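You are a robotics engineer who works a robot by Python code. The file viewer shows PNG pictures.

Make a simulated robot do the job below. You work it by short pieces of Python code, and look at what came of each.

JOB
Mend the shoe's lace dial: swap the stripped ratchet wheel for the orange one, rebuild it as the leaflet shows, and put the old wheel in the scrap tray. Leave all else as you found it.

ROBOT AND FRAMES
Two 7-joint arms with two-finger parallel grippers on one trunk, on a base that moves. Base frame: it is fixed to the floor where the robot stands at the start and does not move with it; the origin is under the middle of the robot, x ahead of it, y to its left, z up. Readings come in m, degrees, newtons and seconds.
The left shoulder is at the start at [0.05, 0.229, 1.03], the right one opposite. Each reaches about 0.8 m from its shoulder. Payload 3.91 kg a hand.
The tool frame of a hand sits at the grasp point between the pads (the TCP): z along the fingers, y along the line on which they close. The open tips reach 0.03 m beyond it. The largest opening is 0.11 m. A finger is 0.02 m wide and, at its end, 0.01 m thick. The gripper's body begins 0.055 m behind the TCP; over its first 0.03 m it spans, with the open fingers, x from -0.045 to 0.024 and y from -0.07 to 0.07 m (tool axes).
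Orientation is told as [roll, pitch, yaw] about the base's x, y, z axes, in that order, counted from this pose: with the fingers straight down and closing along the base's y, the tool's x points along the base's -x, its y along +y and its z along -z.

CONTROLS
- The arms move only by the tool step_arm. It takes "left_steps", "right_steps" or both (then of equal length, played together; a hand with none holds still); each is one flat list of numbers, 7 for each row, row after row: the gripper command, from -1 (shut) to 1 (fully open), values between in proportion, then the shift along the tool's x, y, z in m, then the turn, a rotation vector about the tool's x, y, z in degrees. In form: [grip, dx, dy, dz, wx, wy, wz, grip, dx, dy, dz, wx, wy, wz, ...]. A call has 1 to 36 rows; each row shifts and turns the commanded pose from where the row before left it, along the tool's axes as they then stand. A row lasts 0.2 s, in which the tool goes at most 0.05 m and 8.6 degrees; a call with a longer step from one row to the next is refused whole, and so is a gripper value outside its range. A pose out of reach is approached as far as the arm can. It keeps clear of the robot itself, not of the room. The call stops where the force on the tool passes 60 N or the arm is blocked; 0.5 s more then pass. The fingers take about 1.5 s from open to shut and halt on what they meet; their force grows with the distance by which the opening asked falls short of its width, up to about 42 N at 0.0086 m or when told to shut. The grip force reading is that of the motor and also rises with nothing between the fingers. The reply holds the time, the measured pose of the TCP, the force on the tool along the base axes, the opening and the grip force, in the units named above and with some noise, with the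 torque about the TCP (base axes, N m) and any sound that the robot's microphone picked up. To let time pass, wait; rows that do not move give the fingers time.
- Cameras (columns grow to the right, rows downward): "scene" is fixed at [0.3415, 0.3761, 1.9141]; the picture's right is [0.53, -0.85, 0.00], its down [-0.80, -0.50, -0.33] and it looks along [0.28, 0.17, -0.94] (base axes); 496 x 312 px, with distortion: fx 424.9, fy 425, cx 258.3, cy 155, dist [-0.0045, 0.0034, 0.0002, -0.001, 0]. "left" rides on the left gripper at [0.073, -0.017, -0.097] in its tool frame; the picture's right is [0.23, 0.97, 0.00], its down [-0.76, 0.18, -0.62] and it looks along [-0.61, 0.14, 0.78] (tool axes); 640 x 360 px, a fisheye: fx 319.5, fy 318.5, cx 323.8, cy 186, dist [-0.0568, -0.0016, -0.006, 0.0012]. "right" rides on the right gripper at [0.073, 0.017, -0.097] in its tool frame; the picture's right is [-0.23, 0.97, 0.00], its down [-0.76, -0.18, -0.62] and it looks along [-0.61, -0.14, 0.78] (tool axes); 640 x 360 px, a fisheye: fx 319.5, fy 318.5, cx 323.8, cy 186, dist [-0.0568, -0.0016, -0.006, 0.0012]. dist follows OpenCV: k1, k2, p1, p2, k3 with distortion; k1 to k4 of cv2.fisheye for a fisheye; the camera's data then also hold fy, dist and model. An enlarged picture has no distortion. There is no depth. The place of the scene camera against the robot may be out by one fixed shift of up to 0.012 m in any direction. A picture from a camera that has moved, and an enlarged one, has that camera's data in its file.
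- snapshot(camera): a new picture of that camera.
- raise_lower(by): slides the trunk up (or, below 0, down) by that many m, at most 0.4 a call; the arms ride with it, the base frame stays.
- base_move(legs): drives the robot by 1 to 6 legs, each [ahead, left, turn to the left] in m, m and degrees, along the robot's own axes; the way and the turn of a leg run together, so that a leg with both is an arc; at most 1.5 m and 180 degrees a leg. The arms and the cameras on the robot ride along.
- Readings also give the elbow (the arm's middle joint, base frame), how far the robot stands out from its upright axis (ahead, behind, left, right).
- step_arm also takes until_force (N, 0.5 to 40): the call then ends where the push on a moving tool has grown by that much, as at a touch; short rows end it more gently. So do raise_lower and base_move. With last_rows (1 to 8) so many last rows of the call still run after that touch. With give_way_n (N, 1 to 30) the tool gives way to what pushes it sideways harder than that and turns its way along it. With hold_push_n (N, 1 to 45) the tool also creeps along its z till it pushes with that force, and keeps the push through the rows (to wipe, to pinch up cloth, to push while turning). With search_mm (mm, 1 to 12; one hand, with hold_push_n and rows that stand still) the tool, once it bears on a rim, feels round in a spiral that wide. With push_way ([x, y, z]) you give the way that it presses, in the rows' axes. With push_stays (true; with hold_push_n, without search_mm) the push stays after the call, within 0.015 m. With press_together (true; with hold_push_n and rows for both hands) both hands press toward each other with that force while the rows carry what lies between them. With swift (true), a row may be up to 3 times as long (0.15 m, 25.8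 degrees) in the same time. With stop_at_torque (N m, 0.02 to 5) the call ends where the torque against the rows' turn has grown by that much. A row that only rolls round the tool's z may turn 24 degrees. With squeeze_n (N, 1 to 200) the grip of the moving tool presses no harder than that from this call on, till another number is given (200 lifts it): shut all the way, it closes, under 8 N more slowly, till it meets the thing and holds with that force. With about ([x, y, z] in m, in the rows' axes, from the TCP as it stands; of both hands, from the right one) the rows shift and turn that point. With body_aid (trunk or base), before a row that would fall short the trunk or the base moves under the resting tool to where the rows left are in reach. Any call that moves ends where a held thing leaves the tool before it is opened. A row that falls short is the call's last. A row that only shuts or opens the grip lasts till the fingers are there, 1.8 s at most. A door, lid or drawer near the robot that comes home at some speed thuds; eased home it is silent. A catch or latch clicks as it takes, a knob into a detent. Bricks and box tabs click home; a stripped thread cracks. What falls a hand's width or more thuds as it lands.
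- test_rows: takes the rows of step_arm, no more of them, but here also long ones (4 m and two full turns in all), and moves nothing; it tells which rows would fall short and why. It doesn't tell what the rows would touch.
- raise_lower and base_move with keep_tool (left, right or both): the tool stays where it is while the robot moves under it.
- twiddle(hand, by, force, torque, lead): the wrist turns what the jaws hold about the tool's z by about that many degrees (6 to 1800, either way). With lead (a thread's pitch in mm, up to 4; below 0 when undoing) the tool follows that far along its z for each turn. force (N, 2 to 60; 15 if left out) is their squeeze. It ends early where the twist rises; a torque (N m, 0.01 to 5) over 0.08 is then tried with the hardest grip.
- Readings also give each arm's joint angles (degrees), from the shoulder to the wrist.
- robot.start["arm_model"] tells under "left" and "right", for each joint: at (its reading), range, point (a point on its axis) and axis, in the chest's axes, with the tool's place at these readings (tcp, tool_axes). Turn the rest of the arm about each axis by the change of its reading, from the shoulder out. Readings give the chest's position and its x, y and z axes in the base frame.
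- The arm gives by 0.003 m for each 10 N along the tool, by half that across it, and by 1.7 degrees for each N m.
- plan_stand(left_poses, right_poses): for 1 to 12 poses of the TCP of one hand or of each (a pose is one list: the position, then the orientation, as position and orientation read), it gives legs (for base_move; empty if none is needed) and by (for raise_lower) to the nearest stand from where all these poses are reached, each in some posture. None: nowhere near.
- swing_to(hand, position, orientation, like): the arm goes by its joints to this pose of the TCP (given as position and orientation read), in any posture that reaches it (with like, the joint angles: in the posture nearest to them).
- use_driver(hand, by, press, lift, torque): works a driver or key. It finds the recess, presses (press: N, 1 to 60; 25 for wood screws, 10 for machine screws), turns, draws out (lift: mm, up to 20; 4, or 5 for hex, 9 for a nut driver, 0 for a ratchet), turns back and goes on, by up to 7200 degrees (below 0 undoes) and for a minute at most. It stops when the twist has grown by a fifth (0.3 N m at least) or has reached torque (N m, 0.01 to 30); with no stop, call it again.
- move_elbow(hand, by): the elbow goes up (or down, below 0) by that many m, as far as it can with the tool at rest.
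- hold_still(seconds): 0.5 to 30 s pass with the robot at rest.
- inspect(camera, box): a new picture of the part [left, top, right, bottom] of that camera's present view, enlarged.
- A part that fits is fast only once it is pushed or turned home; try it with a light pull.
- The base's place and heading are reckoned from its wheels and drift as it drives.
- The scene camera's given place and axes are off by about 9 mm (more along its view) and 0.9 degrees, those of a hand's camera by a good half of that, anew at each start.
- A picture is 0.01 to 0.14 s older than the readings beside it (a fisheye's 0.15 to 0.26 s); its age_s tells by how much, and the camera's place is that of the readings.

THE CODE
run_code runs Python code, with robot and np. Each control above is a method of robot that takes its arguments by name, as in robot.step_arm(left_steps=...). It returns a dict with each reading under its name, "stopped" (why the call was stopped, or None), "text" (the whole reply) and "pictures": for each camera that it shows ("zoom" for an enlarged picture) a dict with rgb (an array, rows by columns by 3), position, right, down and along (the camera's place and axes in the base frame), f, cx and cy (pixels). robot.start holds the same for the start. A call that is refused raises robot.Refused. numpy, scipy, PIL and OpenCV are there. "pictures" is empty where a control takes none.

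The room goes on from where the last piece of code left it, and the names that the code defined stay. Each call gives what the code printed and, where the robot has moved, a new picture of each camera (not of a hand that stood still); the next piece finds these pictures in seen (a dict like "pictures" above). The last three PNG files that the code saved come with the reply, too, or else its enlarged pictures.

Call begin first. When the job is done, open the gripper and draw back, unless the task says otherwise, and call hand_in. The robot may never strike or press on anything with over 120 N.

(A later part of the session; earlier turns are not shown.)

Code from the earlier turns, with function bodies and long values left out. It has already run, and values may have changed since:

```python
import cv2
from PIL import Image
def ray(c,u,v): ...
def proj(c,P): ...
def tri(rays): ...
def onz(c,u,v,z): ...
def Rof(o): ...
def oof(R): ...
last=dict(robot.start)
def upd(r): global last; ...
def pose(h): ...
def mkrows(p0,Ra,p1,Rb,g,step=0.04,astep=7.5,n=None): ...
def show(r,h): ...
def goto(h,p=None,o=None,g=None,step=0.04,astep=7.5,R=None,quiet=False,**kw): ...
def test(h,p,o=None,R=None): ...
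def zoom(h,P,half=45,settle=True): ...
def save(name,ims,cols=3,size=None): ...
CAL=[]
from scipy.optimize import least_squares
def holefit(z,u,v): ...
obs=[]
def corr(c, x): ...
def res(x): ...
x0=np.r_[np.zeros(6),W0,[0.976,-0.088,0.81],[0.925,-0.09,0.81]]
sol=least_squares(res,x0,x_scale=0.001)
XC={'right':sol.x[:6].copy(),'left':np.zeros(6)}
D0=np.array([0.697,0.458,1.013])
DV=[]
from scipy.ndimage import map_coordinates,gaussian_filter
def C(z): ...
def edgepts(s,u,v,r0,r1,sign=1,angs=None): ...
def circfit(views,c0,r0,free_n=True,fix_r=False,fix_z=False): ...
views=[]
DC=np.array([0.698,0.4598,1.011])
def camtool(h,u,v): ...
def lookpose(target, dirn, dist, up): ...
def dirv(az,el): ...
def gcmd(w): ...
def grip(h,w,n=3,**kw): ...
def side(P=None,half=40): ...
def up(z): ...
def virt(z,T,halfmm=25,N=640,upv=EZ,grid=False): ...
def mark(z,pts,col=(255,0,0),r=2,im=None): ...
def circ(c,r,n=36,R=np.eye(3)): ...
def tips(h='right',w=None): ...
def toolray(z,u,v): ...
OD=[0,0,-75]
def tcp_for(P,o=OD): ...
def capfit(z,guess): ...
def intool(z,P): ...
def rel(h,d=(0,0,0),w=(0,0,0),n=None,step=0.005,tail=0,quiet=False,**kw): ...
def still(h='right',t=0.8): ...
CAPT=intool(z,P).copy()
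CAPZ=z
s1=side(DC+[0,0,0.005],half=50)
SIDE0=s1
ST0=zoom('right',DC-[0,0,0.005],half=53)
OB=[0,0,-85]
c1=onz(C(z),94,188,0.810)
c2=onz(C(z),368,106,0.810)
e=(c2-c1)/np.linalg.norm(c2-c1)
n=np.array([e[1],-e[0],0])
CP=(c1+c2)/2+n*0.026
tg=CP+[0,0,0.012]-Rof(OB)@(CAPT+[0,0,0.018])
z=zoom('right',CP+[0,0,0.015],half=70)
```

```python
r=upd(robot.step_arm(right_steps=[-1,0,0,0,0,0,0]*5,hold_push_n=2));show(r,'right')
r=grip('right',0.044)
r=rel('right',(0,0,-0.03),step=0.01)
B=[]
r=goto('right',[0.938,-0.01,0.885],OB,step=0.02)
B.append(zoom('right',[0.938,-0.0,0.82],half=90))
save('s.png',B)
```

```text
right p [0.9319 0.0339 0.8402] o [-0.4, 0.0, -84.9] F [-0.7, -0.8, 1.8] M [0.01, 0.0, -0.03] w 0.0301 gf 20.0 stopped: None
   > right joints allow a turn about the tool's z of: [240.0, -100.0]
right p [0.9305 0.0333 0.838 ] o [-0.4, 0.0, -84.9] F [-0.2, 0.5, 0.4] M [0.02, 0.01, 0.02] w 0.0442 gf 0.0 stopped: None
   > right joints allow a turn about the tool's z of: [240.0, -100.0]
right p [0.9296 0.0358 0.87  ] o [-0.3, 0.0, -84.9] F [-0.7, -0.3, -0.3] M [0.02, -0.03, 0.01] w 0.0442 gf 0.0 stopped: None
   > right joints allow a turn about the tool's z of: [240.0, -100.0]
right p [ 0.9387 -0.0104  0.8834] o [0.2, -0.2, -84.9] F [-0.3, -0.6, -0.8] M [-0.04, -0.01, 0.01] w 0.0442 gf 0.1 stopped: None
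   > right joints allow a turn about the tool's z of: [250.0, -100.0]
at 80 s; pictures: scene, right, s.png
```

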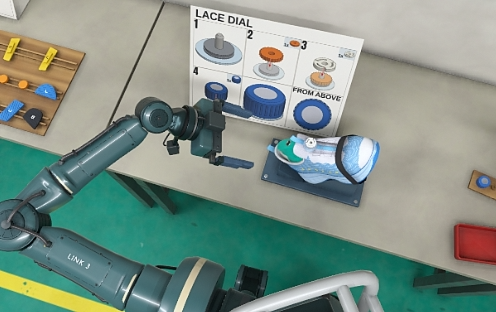

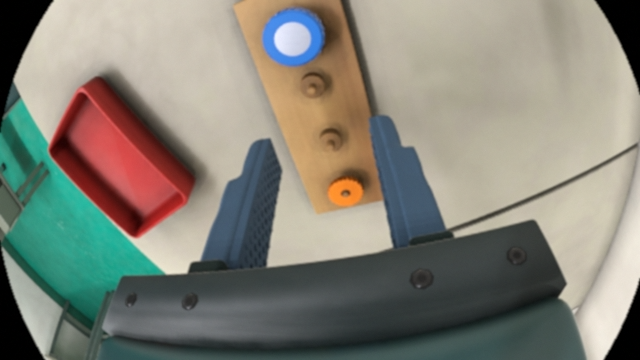

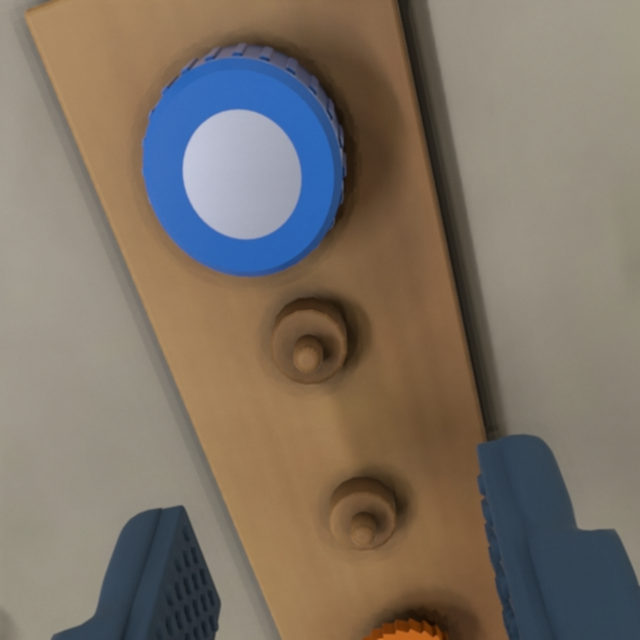

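```python
PG=np.array([0.940,-0.035,0.818])
CAPP,e=capfit(B[0],np.array([0.931,0.036,0.829]));print('cap parked',CAPP,e)
PV=[zoom('right',PG,half=53)]
r=goto('right',[0.925,-0.035,0.875],[0,-20,-10],step=0.02)
PV.append(zoom('right',PG,half=53))
r=goto('right',[0.94,-0.035,0.865],OB,step=0.02)
PV.append(zoom('right',PG,half=53))
save('s.png',PV)
```

```text
cap parked [0.93033155 0.03586278 0.82920848] 0.028402353412824603
right p [ 0.9248 -0.0359  0.8754] o [-0.1, -19.8, -9.9] F [-0.4, 0.8, -0.2] M [-0.05, -0.01, 0.02] w 0.0442 gf 0.0 stopped: None
   > right joints allow a turn about the tool's z of: [300.0, -40.0]
right p [ 0.9392 -0.035   0.864 ] o [0.1, 0.3, -84.8] F [0.1, 0.3, 1.2] M [-0.04, -0.03, 0.02] w 0.0442 gf 0.1 stopped: None
   > right joints allow a turn about the tool's z of: [250.0, -90.0]
at 87 s; pictures: scene, right, s.png
```

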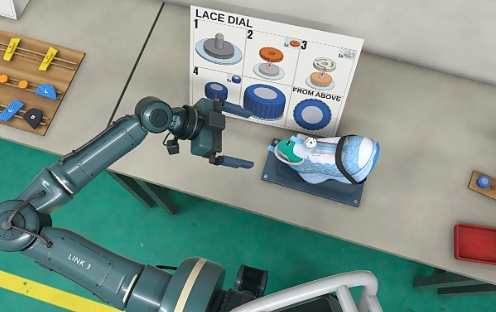

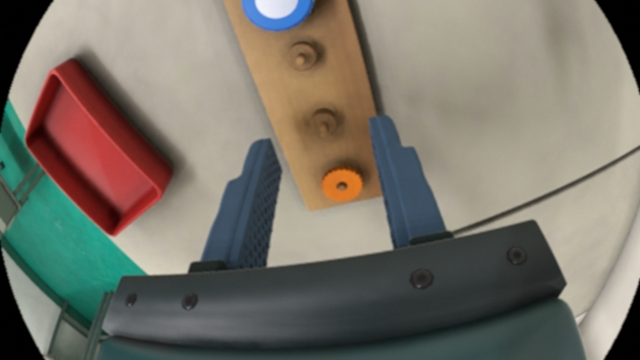

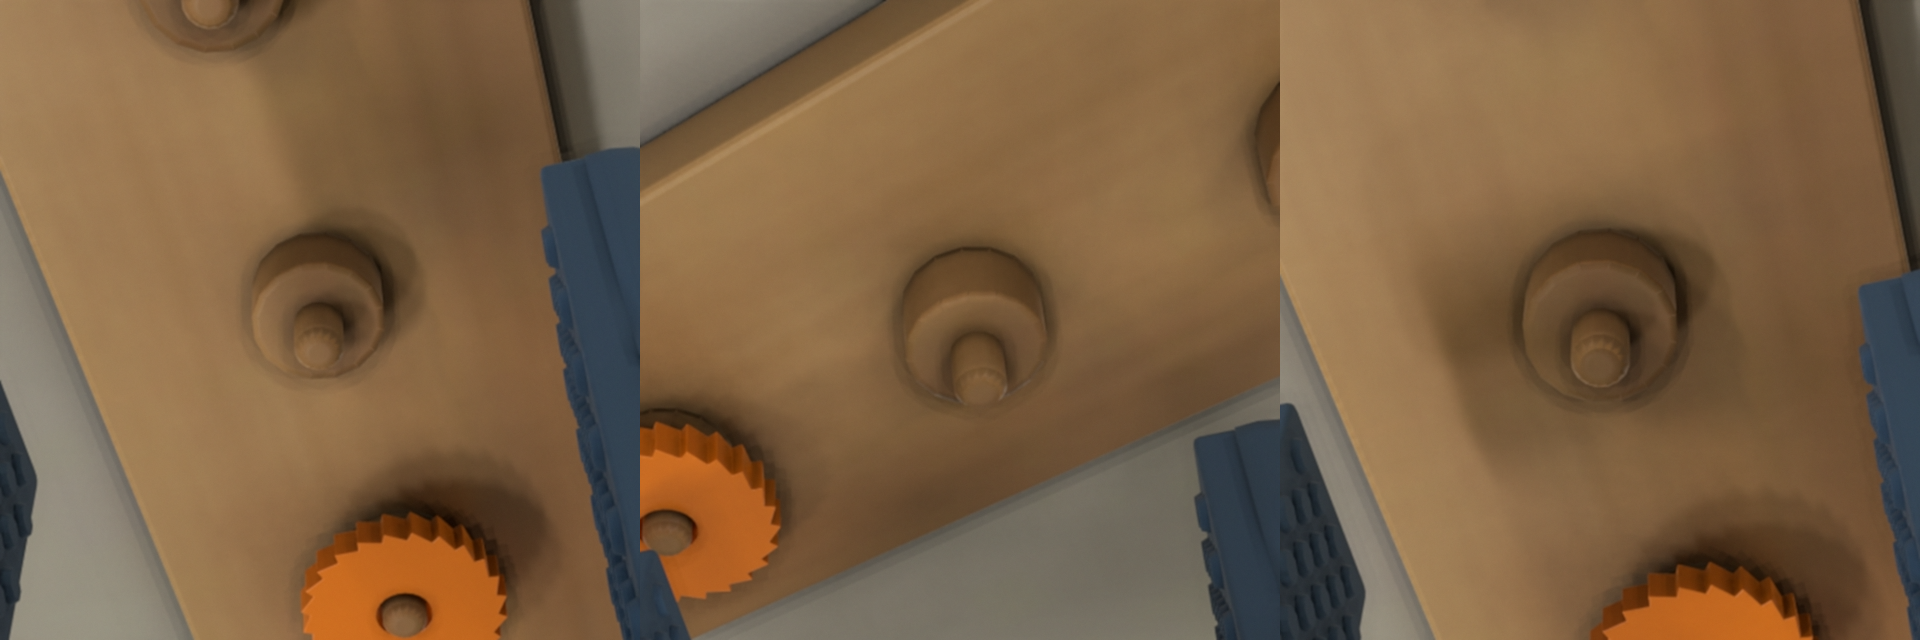

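```python
PGT,e=tri([ray(C(a),*uv) for a,uv in zip(PV,[(318,350),(341,386),(321,363)])]);print('tip',PGT,e)
PGB,e=tri([ray(C(a),*uv) for a,uv in zip(PV,[(317,320),(335,344),(320,328)])]);print('pedestal',PGB,e)
WO,e=tri([ray(C(a),*uv) for a,uv in zip(PV,[(404,615),(28,533)])]);print('wheel',WO,e)
print('pin dia',np.linalg.norm(onz(C(PV[2]),291,355,PGT[2])-onz(C(PV[2]),350,355,PGT[2])),'ped dia',np.linalg.norm(onz(C(PV[2]),243,325,PGB[2])-onz(C(PV[2]),397,325,PGB[2])))
# heights on the stack from the side picture
v=virt(SIDE0,DC+[0,0,0.005],35)
def hz(v,row,col=307,rad=0.0):
    o,d=ray(v,col,row);h=np.array([d[0],d[1],0]);L=np.linalg.norm((DC-o)[:2])-rad
    return o[2]+d[2]*L/np.linalg.norm(h)-0.001
print('post tip',hz(v,385),'plate top',hz(v,431,rad=0.012),hz(v,408),'plate bottom',hz(v,467,rad=0.012),'wheel bottom',hz(v,501,rad=0.011),'base',hz(v,549,rad=0.016))
r=goto('right',[0.92,0.0,1.12],OB)
r=goto('right',[0.70,0.459,1.13],OD)
r=grip('right',0.036)
r=goto('right',tcp_for(DC+[0,0,0.008]),OD,step=0.015)
z=zoom('right',DC-[0,0,0.005],half=53)
s=side(DC+[0,0,0.0],half=45)
save('s.png',[z,virt(s,DC,30)],cols=2)
```

```text
tip [ 0.9397309  -0.03383541  0.82357557] [0.0002, 0.0003, 0.0005]
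pedestal [ 0.93973347 -0.03378615  0.81760668] [0.0002, 0.0001, 0.0003]
wheel [ 0.94469131 -0.07106328  0.82255979] [0.0001, 0.0001]
pin dia 0.005108706298546534 ped dia 0.01374641307348405
post tip 1.007776023365719 plate top 1.005036107118715 1.005206176621253 plate bottom 1.0011587478144583 wheel bottom 0.9972531176451779 base 0.9932534372568251
right p [9.2010e-01 3.0000e-04 1.1235e+00] o [-0.2, 0.2, -84.8] F [-0.2, -0.9, -0.3] M [0.06, 0.0, -0.03] w 0.0442 gf 0.1 stopped: None
   > right joints allow a turn about the tool's z of: [250.0, -90.0]
right p [0.7031 0.4615 1.1251] o [0.2, -0.6, -75.4] F [-0.3, -1.1, 0.0] M [0.01, -0.03, -0.02] w 0.0442 gf 0.0 stopped: None
   > right joints allow a turn about the tool's z of: [200.0, -140.0]
right p [0.7032 0.4612 1.1252] o [0.2, -0.6, -75.4] F [0.3, -0.2, 0.3] M [0.02, 0.04, -0.01] w 0.0364 gf 0.1 stopped: None
   > right joints allow a turn about the tool's z of: [200.0, -140.0]
right p [0.6991 0.4573 1.0414] o [0.1, -0.1, -74.8] F [0.0, -0.9, -0.2] M [0.01, 0.01, 0.0] w 0.0364 gf 0.1 stopped: None
   > right joints allow a turn about the tool's z of: [190.0, -150.0]
at 95 s; pictures: scene, right, s.png
```

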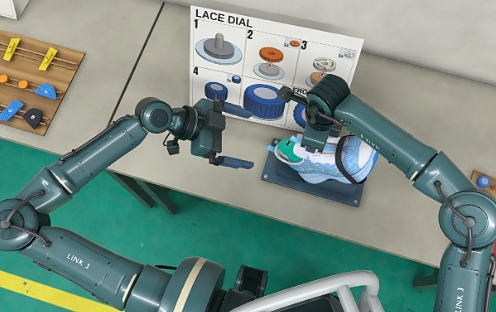

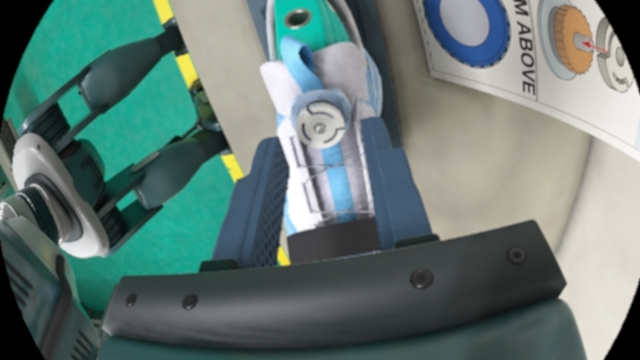

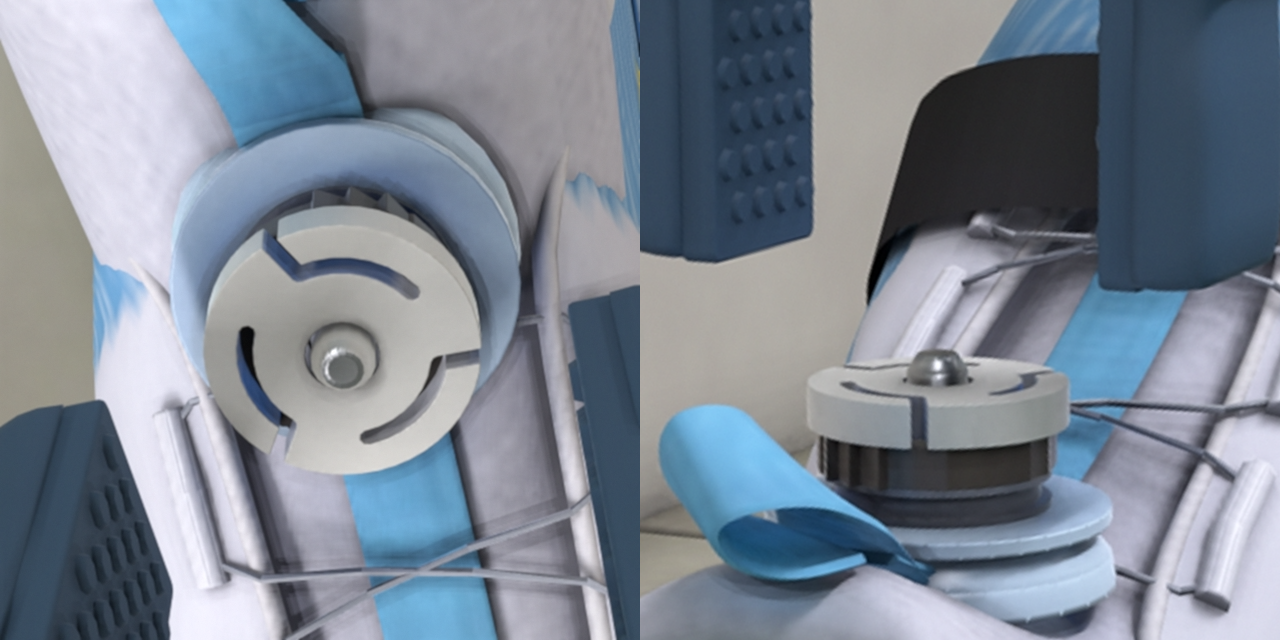

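```python
def refine(z,c0,r,fix_r=True,fix_z=False,srch=(8,4,3),mask=None,n=90):
    im=np.stack([gaussian_filter(z['rgb'][...,k].astype(float),1.0) for k in range(3)],-1)
    c=np.array(c0,float)
    for S_ in srch:
        uv=proj(C(z),circ(c,r,n));cc=proj(C(z),c)
        t=np.roll(uv,-1,0)-np.roll(uv,1,0);nr=np.stack([t[:,1],-t[:,0]],1);nr/=np.linalg.norm(nr,axis=1)[:,None]
        pts=[]
        for p,q in zip(uv,nr):
            a=np.degrees(np.arctan2(p[1]-cc[1],p[0]-cc[0]))%360
            if mask is not None and not any(lo<=a<=hi for lo,hi in mask): continue
            ss=np.arange(-S_,S_+.01,0.25)
            pr=np.stack([map_coordinates(im[...,k],[p[1]+ss*q[1],p[0]+ss*q[0]],order=1) for k in range(3)],1)
            g=np.linalg.norm(np.gradient(pr,axis=0),axis=1);pts.append(p+ss[np.argmax(g)]*q)
        x,e=circfit([(z,np.array(pts))],c,r,free_n=False,fix_r=fix_r,fix_z=fix_z)
        c=np.array([x[0],x[1],c[2] if fix_z else x[2]])
        if not fix_r: r=x[3]
    return c,r,e
g=onz(C(z),342,355,1.005)
c,rr,e=refine(z,g,0.012,fix_r=False,fix_z=True,mask=[(0,200),(340,360)]);print(c,rr,e,intool(z,c))
c2,rr2,e=refine(z,g,0.003,fix_r=False,fix_z=True);print(c2,rr2,e,intool(z,c2))
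c3,rr3,e=refine(z,g-[0,0,0.012],0.016,fix_r=False,fix_z=True,mask=[(200,340)]);print(c3,rr3,e,intool(z,c3))
im=mark(z,circ(c,rr),r=1);im=mark(z,circ(c2,rr2),r=1,im=im);im=mark(z,circ(c3,rr3),(0,255,0),r=1,im=im)
save('s.png',[im])
```

```text
[0.69901954 0.45818308 1.005     ] 0.012104382807842155 0.11581110345586361 [ 9.64094782e-04 -1.01518594e-05  3.68984120e-02]
[0.69900015 0.45824239 1.005     ] 0.003162286048704212 0.14111348903781837 [ 1.02640419e-03 -1.35272388e-05  3.68982974e-02]
[0.69938271 0.45879429 0.993     ] 0.01564425321855276 0.20608020419980627 [0.00148143 0.00047789 0.0488984 ]
at 95 s; pictures: s.png
```

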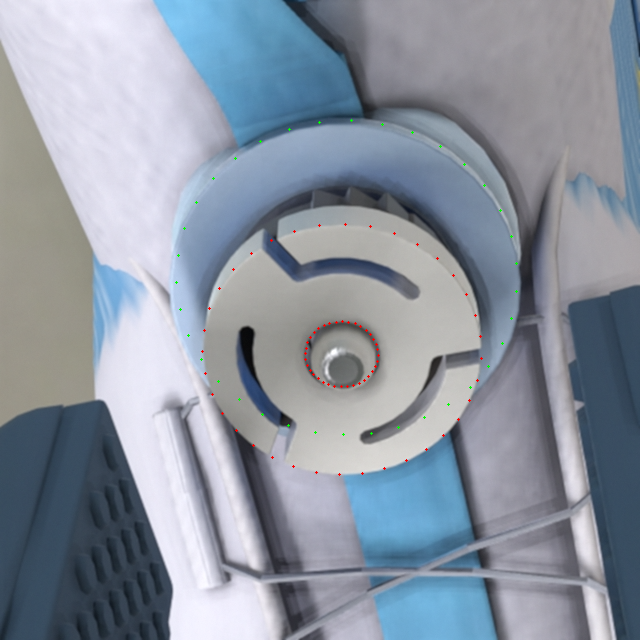

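```python
GC=np.array([0.001,-0.0011,0])
def platefit(z,guess,r=0.0121):
    c,_,e=refine(z,guess,r,fix_r=True,fix_z=True,mask=[(0,200),(340,360)],srch=(25,12,5,3))
    return c,e
def look(half=45,hm=25):
    z=zoom('right',DC-[0,0,0.006],half=53);s=side(DC-[0,0,0.005],half=half)
    return z,virt(s,DC-[0,0,0.005],hm)
r=rel('right',(0,0.0011,0.0175),step=0.002,until_force=4)
z,v=look()
c,e=platefit(z,c);print(c,e,intool(z,c).round(4),last['right_position'])
save('s.png',[mark(z,circ(c,0.0121),r=1),v])
```

```text
right p [0.7007 0.4586 1.0249] o [0.1, -0.1, -75.0] F [0.3, -0.9, 0.6] M [-0.01, -0.02, -0.03] w 0.0364 gf 0.0 stopped: None
   > right joints allow a turn about the tool's z of: [190.0, -150.0]
[0.69803176 0.45983824 1.005     ] 0.12587519472704742 [ 0.0018 -0.0022  0.0201] [0.7006, 0.4587, 1.0251]
at 97 s; pictures: scene, right, s.png
```

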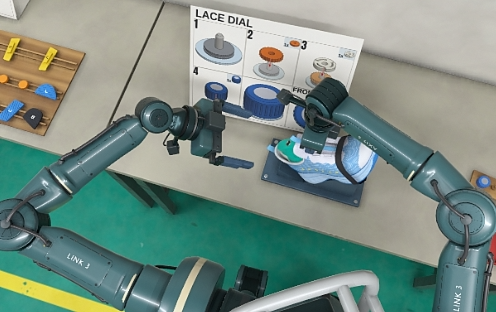

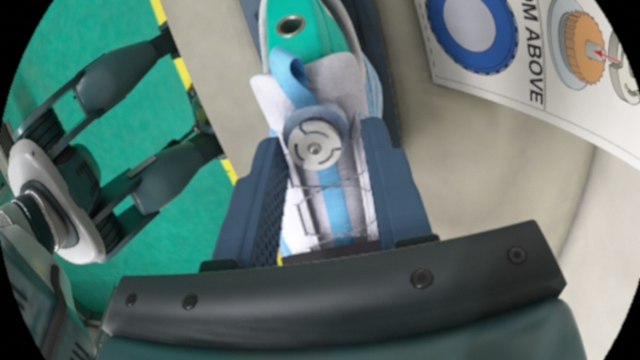

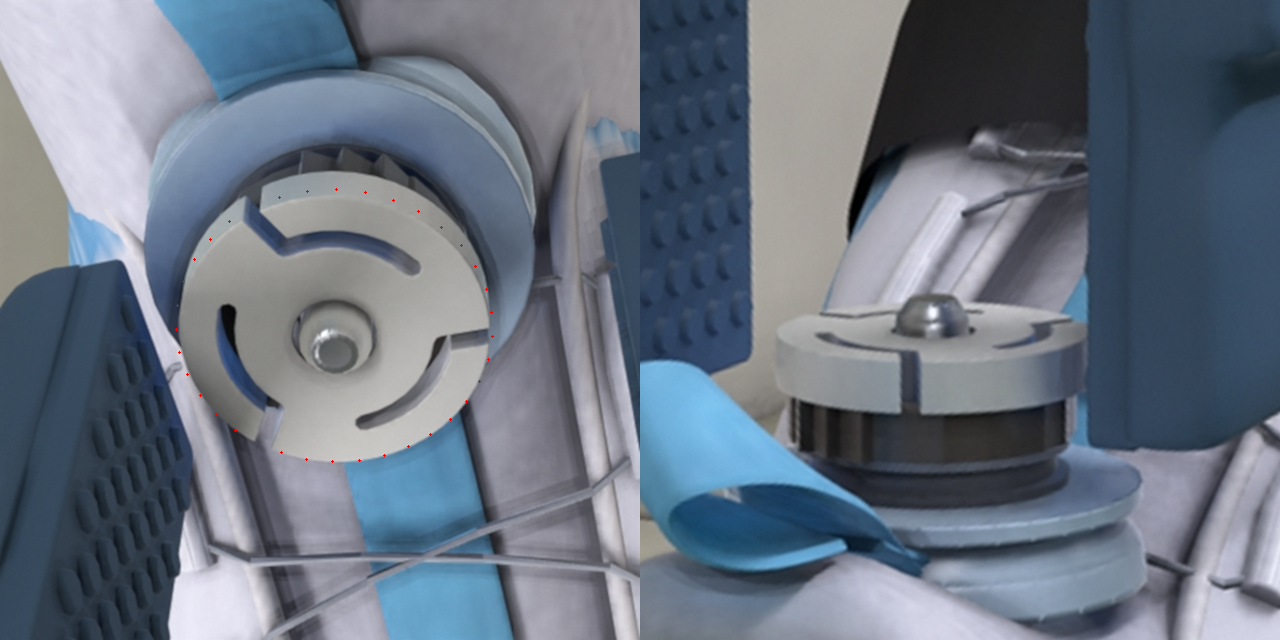

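```python
r=rel('right',(0.0004,-0.0008,-0.0004))
z,v=look()
c,_,e=refine(z,c,0.012,fix_r=True,mask=[(0,200),(340,360)],srch=(25,12,5,3));print(c,e,intool(z,c).round(4),last['right_position'])
save('s.png',[mark(z,circ(c,0.012),r=1),v])
```

```text
right p [0.6999 0.459  1.0247] o [0.1, -0.1, -75.0] F [0.0, -0.3, -0.1] M [0.03, -0.01, -0.03] w 0.0364 gf 0.0 stopped: None
   > right joints allow a turn about the tool's z of: [190.0, -150.0]
[0.69738263 0.46052556 1.00481694] 0.09284651346928711 [ 0.0022 -0.0022  0.0199] [0.7, 0.459, 1.0247]
at 98 s; pictures: scene, s.png
```

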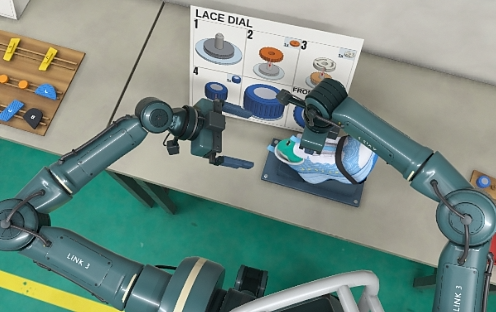

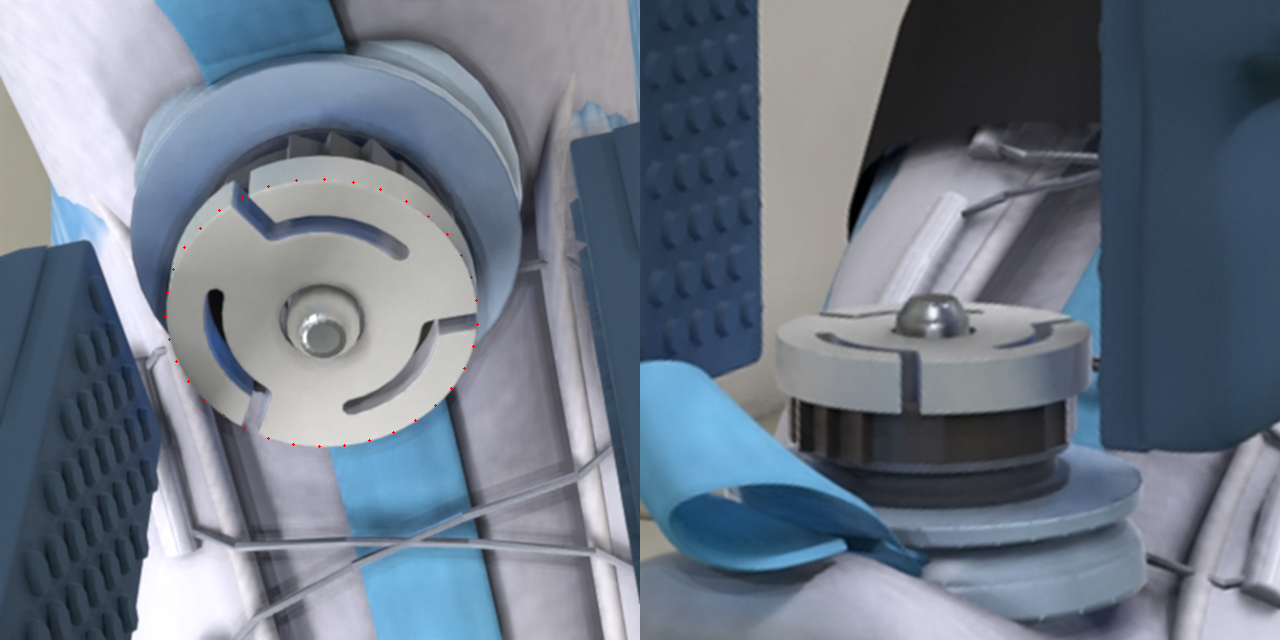

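```python
Z=[z]
for i in range(3):
    Z.append(zoom('right',DC-[0,0,0.006],half=53,settle=(i==0)))
for a in Z:
    cc,_,e=refine(a,c,0.012,fix_r=True,mask=[(0,200),(340,360)],srch=(25,12,5,3))
    print(a['position'],a['along'],a['f'],a['cx'],a['cy'],a['full']['position'],a['tp'],cc.round(4),intool(a,cc).round(4))
save('s.png',[mark(a,tips()) for a in Z],cols=2)
```

```text
[0.6975 0.5343 1.1227] [ 0.0237 -0.6231 -0.7818] 1848.4 355.8 534.1 [0.6975 0.5343 1.1227] [0.7    0.459  1.0247] [0.6974 0.4605 1.0048] [ 0.0022 -0.0022  0.0199]
[0.6975 0.5343 1.1226] [ 0.0237 -0.6231 -0.7817] 1848.4 355.8 534.1 [0.6975 0.5343 1.1226] [0.6999 0.459  1.0247] [0.6974 0.4603 1.0045] [ 0.0019 -0.0021  0.0202]
[0.6975 0.5343 1.1226] [ 0.0237 -0.6231 -0.7817] 1848.4 355.8 534.1 [0.6975 0.5343 1.1226] [0.6999 0.459  1.0247] [0.6974 0.4603 1.0045] [ 0.0019 -0.0021  0.0202]
[0.6975 0.5343 1.1226] [ 0.0237 -0.6231 -0.7817] 1848.4 355.8 534.1 [0.6975 0.5343 1.1226] [0.6999 0.459  1.0247] [0.6974 0.4603 1.0045] [ 0.0019 -0.0021  0.0202]
at 99 s; pictures: scene, s.png
```

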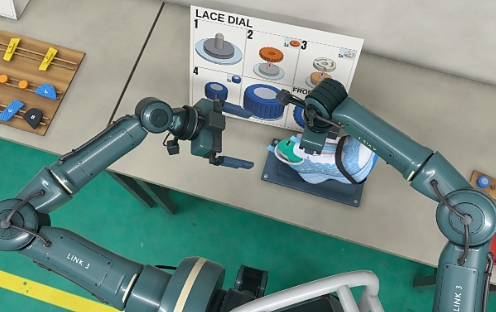

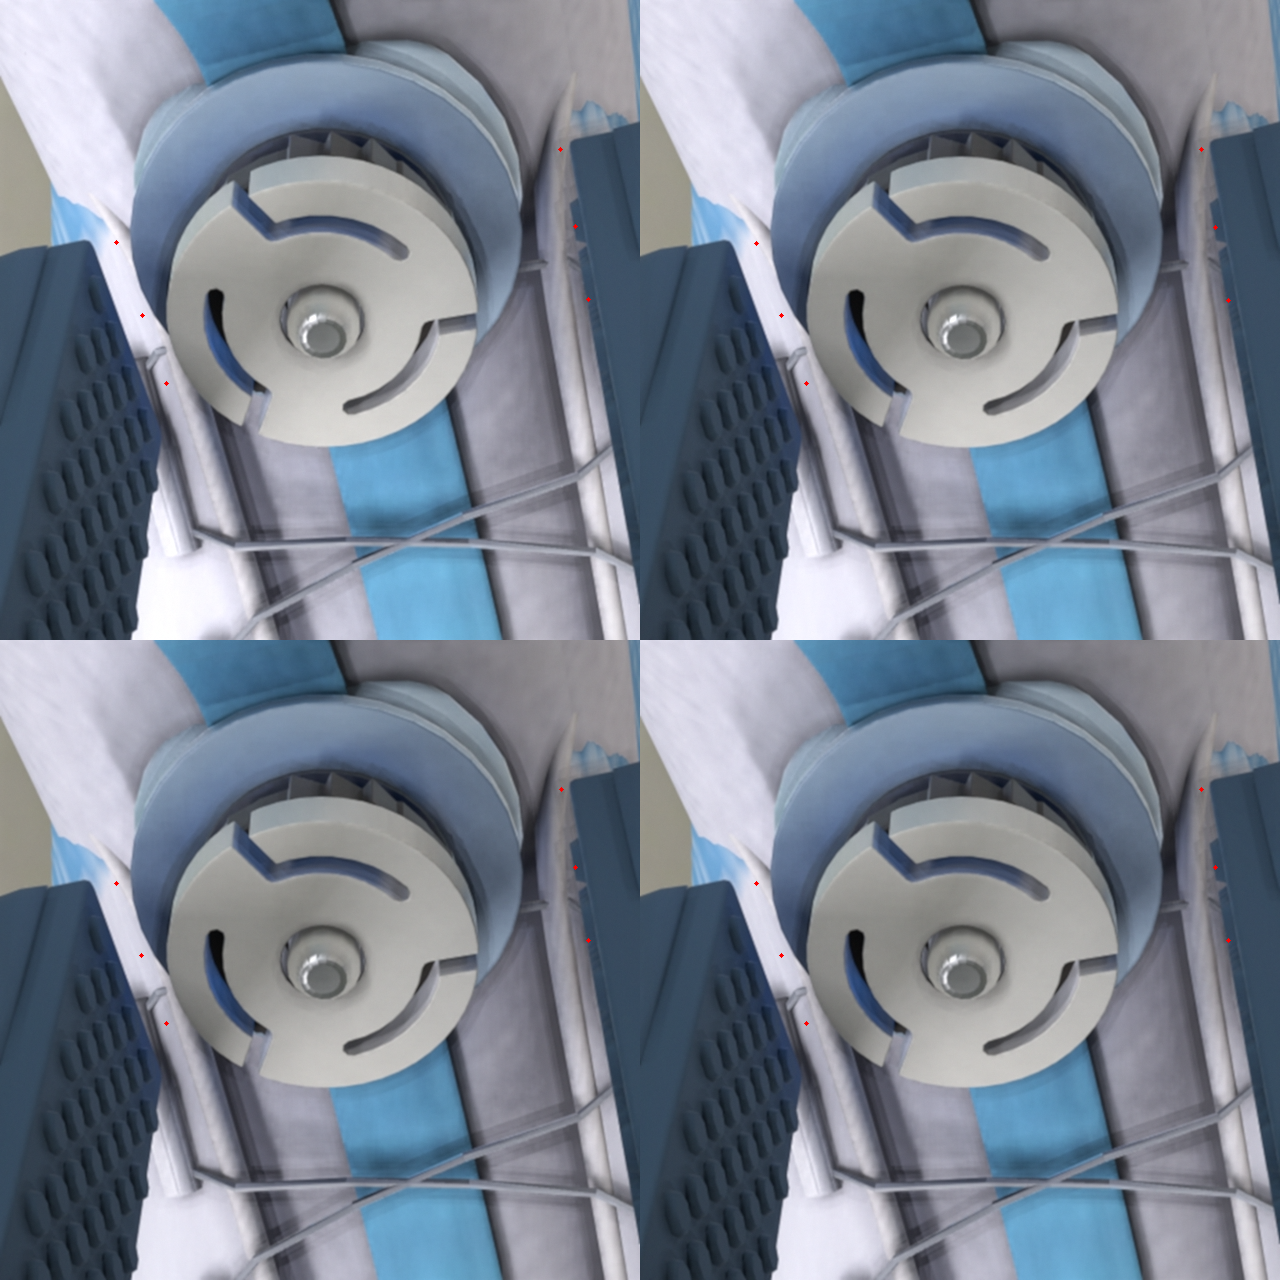

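```python
def warp_full_to(zz,f):
    H,W=zz['rgb'].shape[:2];U,V=np.meshgrid(np.arange(W),np.arange(H))
    d=((U-zz['cx'])/zz['f'])[...,None]*np.array(zz['right'])+((V-zz['cy'])/zz['f'])[...,None]*np.array(zz['down'])+np.array(zz['along'])
    uv=proj(f,np.array(f['position'])+d.reshape(-1,3)).reshape(H,W,2).astype(np.float32)
    return cv2.remap(np.ascontiguousarray(f['rgb']),uv[...,0],uv[...,1],cv2.INTER_CUBIC)
def shift(a,b):
    g=lambda i:gaussian_filter(cv2.cvtColor(np.ascontiguousarray(i),cv2.COLOR_RGB2GRAY).astype(np.float32),2)
    M=np.eye(2,3,dtype=np.float32)
    cc,M=cv2.findTransformECC(g(a),g(b),M,cv2.MOTION_TRANSLATION,(3,100,1e-5));return M[:,2].round(2),round(cc,3)
for nm,a in [('now',Z[-1]),('cap',CAPZ),('PV0',PV[0]),('PV2',PV[2]),('DV3',DV[3]),('ST0',ST0)]:
    print(nm,shift(warp_full_to(a,a['full']),a['rgb']))
# gripper body and fingers in the full pictures
ref=Z[-1]['full']['rgb']
for nm,f in [('seen',seen.get('right')),('cap',CAPZ['full']),('PV0',PV[0]['full']),('PV2',PV[2]['full']),('DV3',DV[3]['full']),('ST0',ST0['full'])]:
    if f is None: continue
    print(nm,'body',shift(ref[255:320,100:260],f['rgb'][255:320,100:260]),shift(ref[245:300,390:540],f['rgb'][245:300,390:540]))
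save('s.png',[Z[-1]['full'],CAPZ['full']],cols=1)
```

```text
now (array([4.12, 2.42], dtype=float32), 0.938)
cap (array([3.42, 2.83], dtype=float32), 0.967)
PV0 (array([3.48, 2.8 ], dtype=float32), 0.973)
PV2 (array([2.98, 2.44], dtype=float32), 0.972)
DV3 (array([4.8, 4. ], dtype=float32), 0.932)
ST0 (array([3.02, 2.83], dtype=float32), 0.96)
seen body (array([ 0.01, -0.01], dtype=float32), 1.0) (array([0.02, 0.02], dtype=float32), 1.0)
cap body (array([2.88, 0.15], dtype=float32), 0.976) (array([0.22, 0.68], dtype=float32), 0.966)
PV0 body (array([-5.01,  1.37], dtype=float32), 0.815) (array([ 3.54, -1.  ], dtype=float32), 0.799)
PV2 body (array([-6.32,  1.77], dtype=float32), 0.827) (array([ 4.08, -1.07], dtype=float32), 0.808)
DV3 body (array([96.8 , -4.96], dtype=float32), 0.861) (array([-0.05,  7.22], dtype=float32), 0.691)
ST0 body (array([11.62, -2.83], dtype=float32), 0.873) (array([ 0.29, -0.19], dtype=float32), 0.946)
at 99 s; pictures: s.png
```

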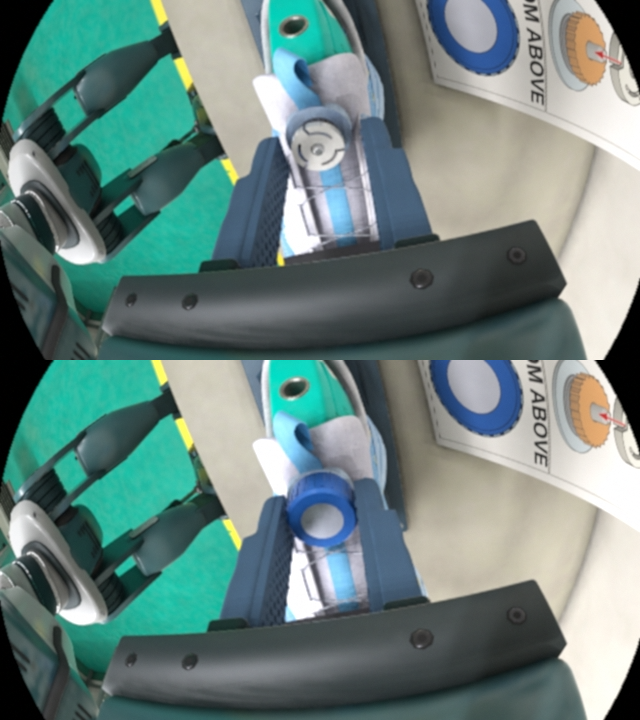

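```python
a=seen['right'];b=Z[-1]['full']
print(a['position'],b['position'],a['along'],b['along'],a['right'],b['right'])
print('plate',shift(a['rgb'][125:170,298:340],b['rgb'][125:170,298:340]))
print('left finger',shift(a['rgb'][130:250,215:283],b['rgb'][130:250,215:283]))
print('right finger',shift(a['rgb'][110:230,360:430],b['rgb'][110:230,360:430]))
print(proj(corr(b,XC['right']),c),proj(b,c),proj(b,DC-[0,0,0.006]),proj(a,DC-[0,0,0.006]))
save('s.png',[cv2.resize(np.ascontiguousarray(i['rgb'][90:210,250:400]),None,fx=5,fy=5,interpolation=cv2.INTER_CUBIC) for i in (a,b)])
```

```text
[0.6975 0.5343 1.1226] [0.6975 0.5343 1.1226] [ 0.0237 -0.6231 -0.7817] [ 0.0237 -0.6231 -0.7817] [9.993e-01 3.720e-02 7.000e-04] [9.993e-01 3.720e-02 7.000e-04]
plate (array([-0.01, -0.  ], dtype=float32), 1.0)
left finger (array([0.01, 0.01], dtype=float32), 1.0)
right finger (array([-0.01,  0.  ], dtype=float32), 1.0)
[317.86639802 149.33254604] [317.02136046 149.6621433 ] [318.38980406 151.32876743] [318.38980406 151.32876743]
at 99 s; pictures: s.png
```

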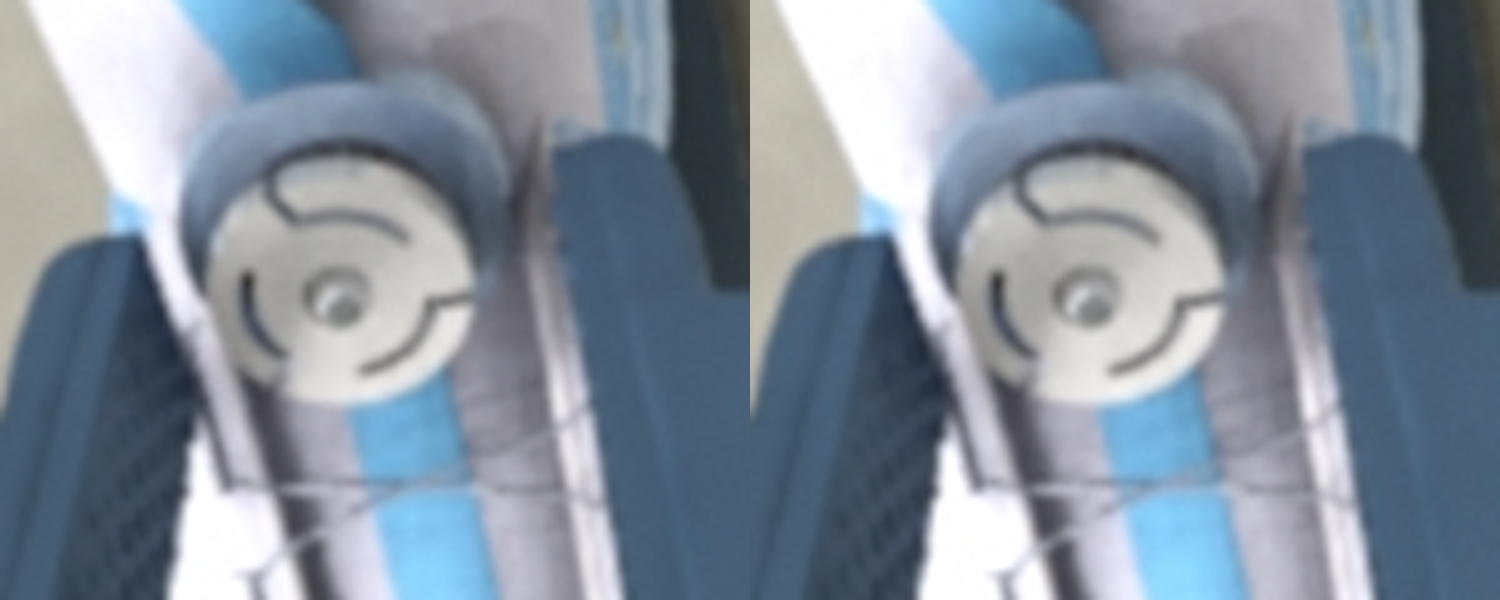

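```python
import os,glob
fs=sorted(f for f in os.listdir('.') if 'right' in f and f.endswith('.png'))
print(fs[-14:])
for f in fs[-12:]:
    a=np.array(Image.open(f).convert('RGB'))
    try:
        print(f,'plate',shift(a[125:170,298:340],b['rgb'][125:170,298:340]),'Lf',shift(a[170:260,215:283],b['rgb'][170:260,215:283]),'Rf',shift(a[140:230,375:430],b['rgb'][140:230,375:430]),'screw',shift(a[265:293,408:436],b['rgb'][265:293,408:436]))
    except Exception as ex: print(f,'x')
```

```text
[]
at 99 s; pictures: none, as the robot has not moved
```

```python
BOX=[266,96,372,202]
def fz(h='right',box=BOX):
    upd(robot.hold_still(seconds=0.5))
    z=dict(robot.inspect(camera=h,box=box)['pictures']['zoom']);z['hand']=h;z['tp'],z['tR']=pose(h);return z
T=[]
for d in [None,(0,0.001,0),(0,-0.001,0),(0,-0.0008,0)]:
    if d: rel('right',d,quiet=True)
    a=fz();T.append(a)
    cc,_,e=refine(a,c,0.012,fix_r=True,mask=[(0,200),(340,360)],srch=(30,25,12,5,3))
    print(a['tp'],last['right_orientation'],a['cx'],a['cy'],cc.round(4),intool(a,cc).round(4),'plate',shift(T[0]['rgb'][230:430,200:440],a['rgb'][230:430,200:440]),'Lf',shift(T[0]['rgb'][330:630,0:130],a['rgb'][330:630,0:130]))
save('s.png',T,cols=2)
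```

```text
[0.7    0.459  1.0247] [0.1, -0.1, -75.0] 349.5 545.8 [0.6972 0.4633 1.0085] [ 0.0049 -0.0017  0.0162] plate (array([0., 0.], dtype=float32), 1.0) Lf (array([ 0., -0.], dtype=float32), 1.0)
[0.7    0.459  1.0247] [0.1, -0.1, -75.0] 349.5 545.8 [0.6972 0.4635 1.0091] [ 0.0051 -0.0016  0.0156] plate (array([-0.41, -0.33], dtype=float32), 0.993) Lf (array([0.01, 0.  ], dtype=float32), 1.0)
[0.7    0.459  1.0247] [0.1, -0.1, -75.0] 349.5 545.8 [0.6972 0.4637 1.0093] [ 0.0053 -0.0015  0.0154] plate (array([-0.18, -0.16], dtype=float32), 0.998) Lf (array([-0.01, -0.02], dtype=float32), 1.0)
[0.6982 0.4583 1.0258] [0.1, -0.1, -75.0] 349.5 545.8 [0.6971 0.4595 1.0044] [ 0.0015 -0.0008  0.0214] plate (array([ 10.49, -13.51], dtype=float32), 0.982) Lf (array([-0.03,  0.45], dtype=float32), 0.994)
at 102 s; pictures: scene, s.png
```

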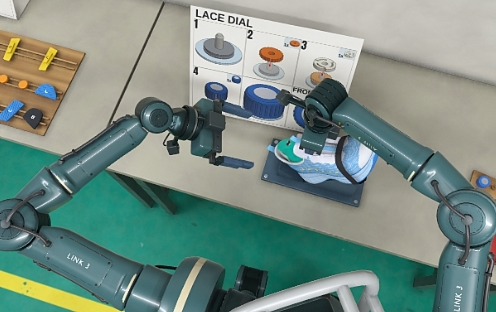

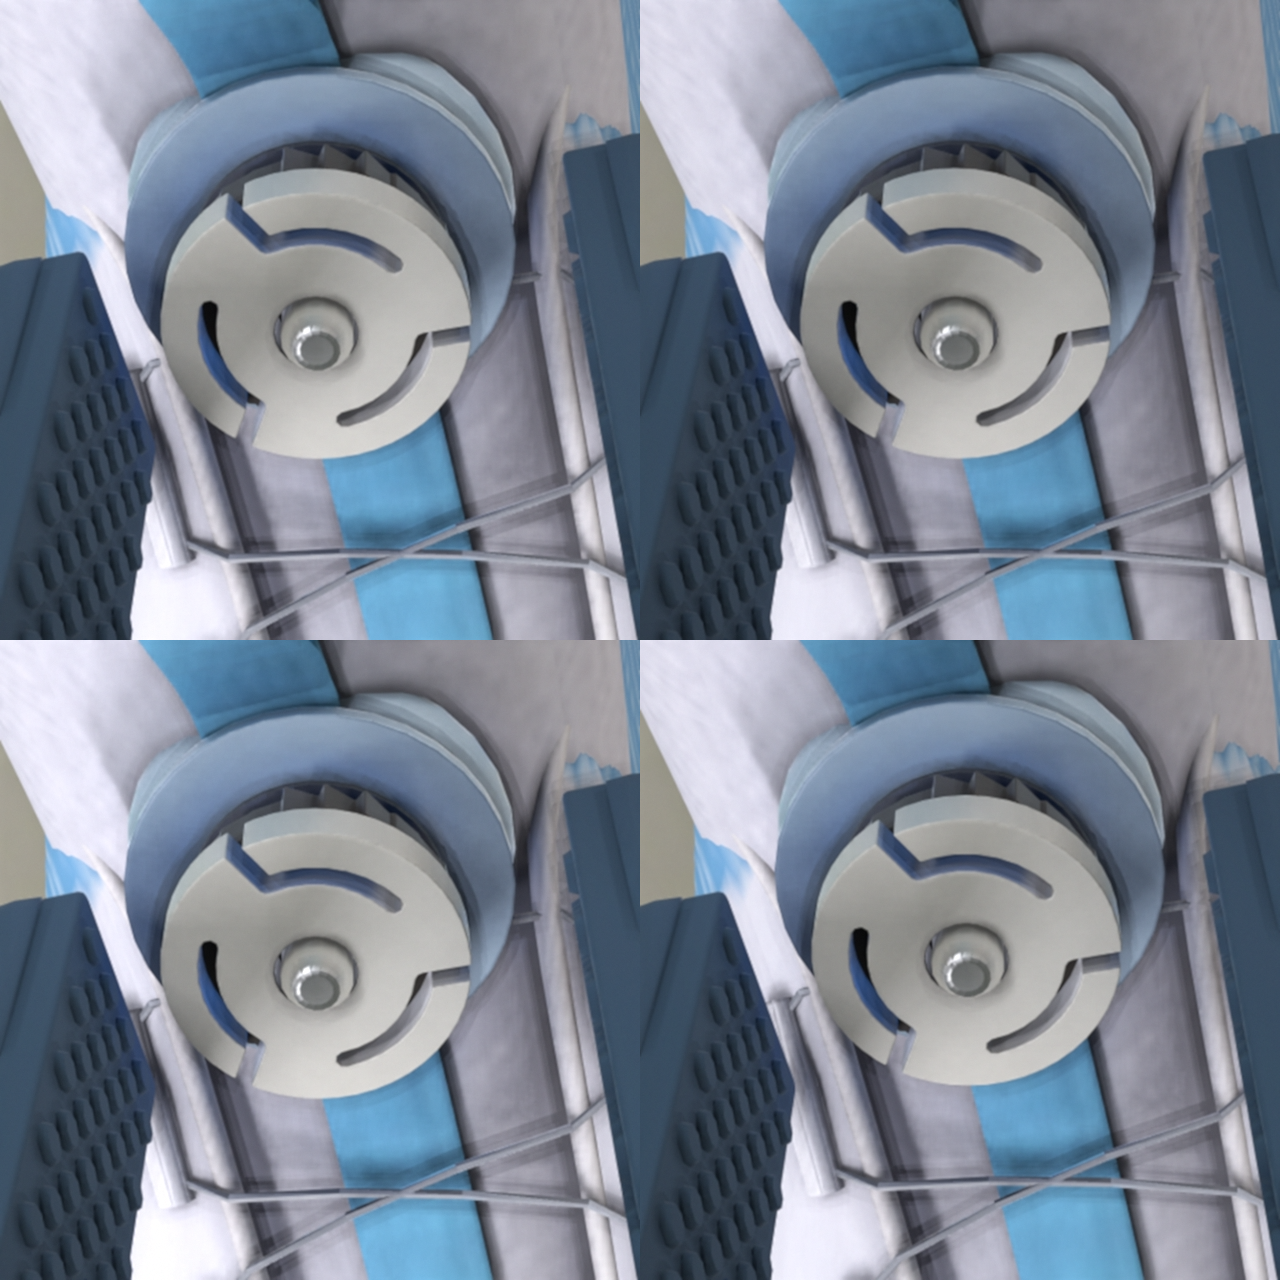

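```python
for a in CAL[:4]+DV+PV+[CAPZ,ST0]+Z[:2]+T:
    print((a['tR'].T@(a['position']-a['tp'])*1000).round(2),(a['tR'].T@a['along']).round(4),(a['tR'].T@a['right']).round(4),a['f'],a['cx'],a['cy'])
a=T[0]
for uv in ((78,252),(564,152)):
    o,d=toolray(a,*uv);print((o+d*(0.023-o[2])/d[2]).round(4))
```

```text
[ 72.84  16.26 -95.74] [-0.6063 -0.1411  0.7826] [-2.263e-01  9.741e-01  3.000e-04] 1715.5 306.8 807.7
[ 73.78  16.06 -96.46] [-0.6084 -0.1413  0.781 ] [-0.228   0.9736 -0.0016] 1721.7 324.8 802.9
[ 73.2   15.59 -97.25] [-0.6095 -0.1422  0.7799] [-2.281e-01  9.736e-01 -8.000e-04] 1705.3 312.6 822.7
[ 72.92  18.38 -97.8 ] [-0.6063 -0.1418  0.7825] [-2.271e-01  9.738e-01  6.000e-04] 1711.5 336.6 812.6
[ 71.92  16.23 -97.45] [-0.6067 -0.1428  0.782 ] [-2.280e-01  9.737e-01  8.000e-04] 1604.1 313.0 930.8
[ 72.46  16.19 -96.81] [-0.6068 -0.1412  0.7822] [-0.2288  0.9734 -0.0017] 1709.4 330.5 817.8
[ 71.59  16.51 -97.11] [-0.6068 -0.1454  0.7814] [-0.2289  0.9735  0.0035] 1699.3 300.8 827.4
[ 73.16  15.42 -97.64] [-0.6079 -0.1424  0.7812] [-2.283e-01  9.735e-01 -2.000e-04] 1717.6 318.7 807.9
[ 72.28  17.21 -97.76] [-0.6047 -0.1424  0.7836] [-0.2274  0.9738  0.0015] 1836.5 275.5 569.3
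[ 71.51  18.11 -97.2 ] [-0.606  -0.1426  0.7826] [-0.2275  0.9738  0.0013] 1711.5 306.4 812.6
[ 71.06  17.14 -96.33] [-0.6086 -0.1416  0.7807] [-2.279e-01  9.737e-01 -9.000e-04] 1797.3 318.6 679.2
[ 72.59  16.48 -98.11] [-0.6058 -0.1415  0.7829] [-2.283e-01  9.735e-01 -8.000e-04] 1635.3 352.0 440.0
[ 73.7   15.43 -96.81] [-0.6057 -0.1402  0.7833] [-0.2275  0.9737 -0.0016] 1555.4 318.8 972.7
[ 73.21  17.25 -98.1 ] [-0.6066 -0.1397  0.7826] [-0.2228  0.9749  0.0014] 1848.4 355.8 534.1
[ 73.18  17.34 -98.  ] [-0.6066 -0.1397  0.7825] [-0.2227  0.9749  0.0014] 1848.4 355.8 534.1
[ 73.21  17.25 -98.  ] [-0.6066 -0.1397  0.7825] [-0.2228  0.9749  0.0014] 1846.0 349.5 545.8
[ 73.09  17.32 -98.1 ] [-0.6066 -0.1397  0.7825] [-0.2228  0.9749  0.0014] 1846.0 349.5 545.8
[ 73.18  17.34 -98.1 ] [-0.6066 -0.1397  0.7826] [-0.2228  0.9749  0.0014] 1846.0 349.5 545.8
[ 71.94  17.73 -97.79] [-0.605  -0.1401  0.7838] [-2.265e-01  9.741e-01 -7.000e-04] 1846.0 349.5 545.8
[ 0.0114 -0.0187  0.023 ]
[0.0112 0.0189 0.023 ]
at 102 s; pictures: none, as the robot has not moved
```

```python
allz=CAL+DV+PV+[CAPZ,ST0]
Mn=np.mean([a['tR'].T@np.stack([a['right'],a['down'],a['along']],1) for a in allz],0);U,_,Vt=np.linalg.svd(Mn);Mn=U@Vt
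pn=np.mean([a['tR'].T@(a['position']-a['tp']) for a in allz],0);print(pn,Mn.round(4))
def rigid(z):
    d=dict(z);d['position']=z['tp']+z['tR']@pn;d['right'],d['down'],d['along']=(z['tR']@Mn).T;return d
def res2(x):
    o=[]
    for z,i,uv,w in obs:
        o+=list(w*(proj(corr(rigid(z),x),x[6+3*i:9+3*i])-uv)/2.0)
    o+=list(x[:3]/0.004)+list(x[3:6]/np.radians(0.5))
    return np.array(o)
sol2=least_squares(res2,x0,x_scale=0.001)
print(sol2.x[:3]*1000,np.degrees(sol2.x[3:6]),sol2.x[6:].reshape(-1,3),sol2.cost,sol.cost)
print(np.round(res2(sol2.x)*2,1))
for nm,X in (('old',XC['right']),('new',sol2.x[:6])):
    print(nm)
    for a in T:
        cam=corr(rigid(a),X)
        print([ (a['tR'].T@(onz(cam,*uv,a['tp'][2]-0.023)-a['tp'])).round(4) for uv in ((78,252),(564,152))]);break
    for a,pts in views:
        b=corr(rigid(a),X);b['hand']=None
        print(circfit([(b,pts)],D0,0.009,fix_r=True,free_n=False)[0][:3].round(4))
```

```text
[ 0.07250519  0.016397   -0.09699928] [[-2.278e-01 -7.615e-01 -6.069e-01]
 [ 9.737e-01 -1.780e-01 -1.422e-01]
 [ 2.000e-04 -6.233e-01  7.820e-01]]
[ 1.86830532 -3.24046674  0.8978433 ] [-0.14749812 -0.55212376  0.08012545] [[ 0.94609842 -0.06941621  0.81954344]
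 [ 0.97635072 -0.08870479  0.80791745]
 [ 0.922279   -0.09583026  0.80816718]] 13.658435196359191 38.926919555043305
[ 0.4  0.4 -0.3  0.1 -1.4 -0.3  1.1 -0.6  1.6 -0.8  0.3  0.  -2.3  4.5
  0.9  1.3 -3.5  1.4 -0.  -2.3  0.4 -2.6  0.1 -1.3 -0.4  0.   0.5 -1.9
 -0.3  2.8 -2.7  1.2  0.   0.5  2.4 -1.1  0.7 -0.   1.9 -0.1 -0.2 -1.3
  0.7 -0.6 -1.3  0.4  0.9 -1.6  0.4 -0.6 -2.2  0.3]
old
[array([ 0.0113, -0.0194,  0.0229]), array([0.0108, 0.0179, 0.023 ])]
[0.6983 0.4596 1.0107]
[0.6984 0.46   1.0108]
[0.6978 0.4596 1.0106]
[0.6983 0.4608 1.0099]
new
[array([ 0.0138, -0.0169,  0.0229]), array([0.0135, 0.0186, 0.023 ])]
[0.6991 0.4598 1.0047]
[0.699  0.4606 1.0047]
[0.6986 0.4596 1.0045]
[0.6988 0.4601 1.0039]
at 102 s; pictures: none, as the robot has not moved
```

```python
f=CAL[4]['full']['rgb']
crop=lambda im,x,y,s=20,k=10:cv2.resize(np.ascontiguousarray(im[y-s:y+s,x-s:x+s]),None,fx=k,fy=k,interpolation=cv2.INTER_CUBIC)
g=PV[0]['full']['rgb']
save('s.png',[crop(f,208,160),crop(f,445,112),crop(g,268,145),crop(g,375,122)],cols=4)
```

```text
at 102 s; pictures: s.png
```

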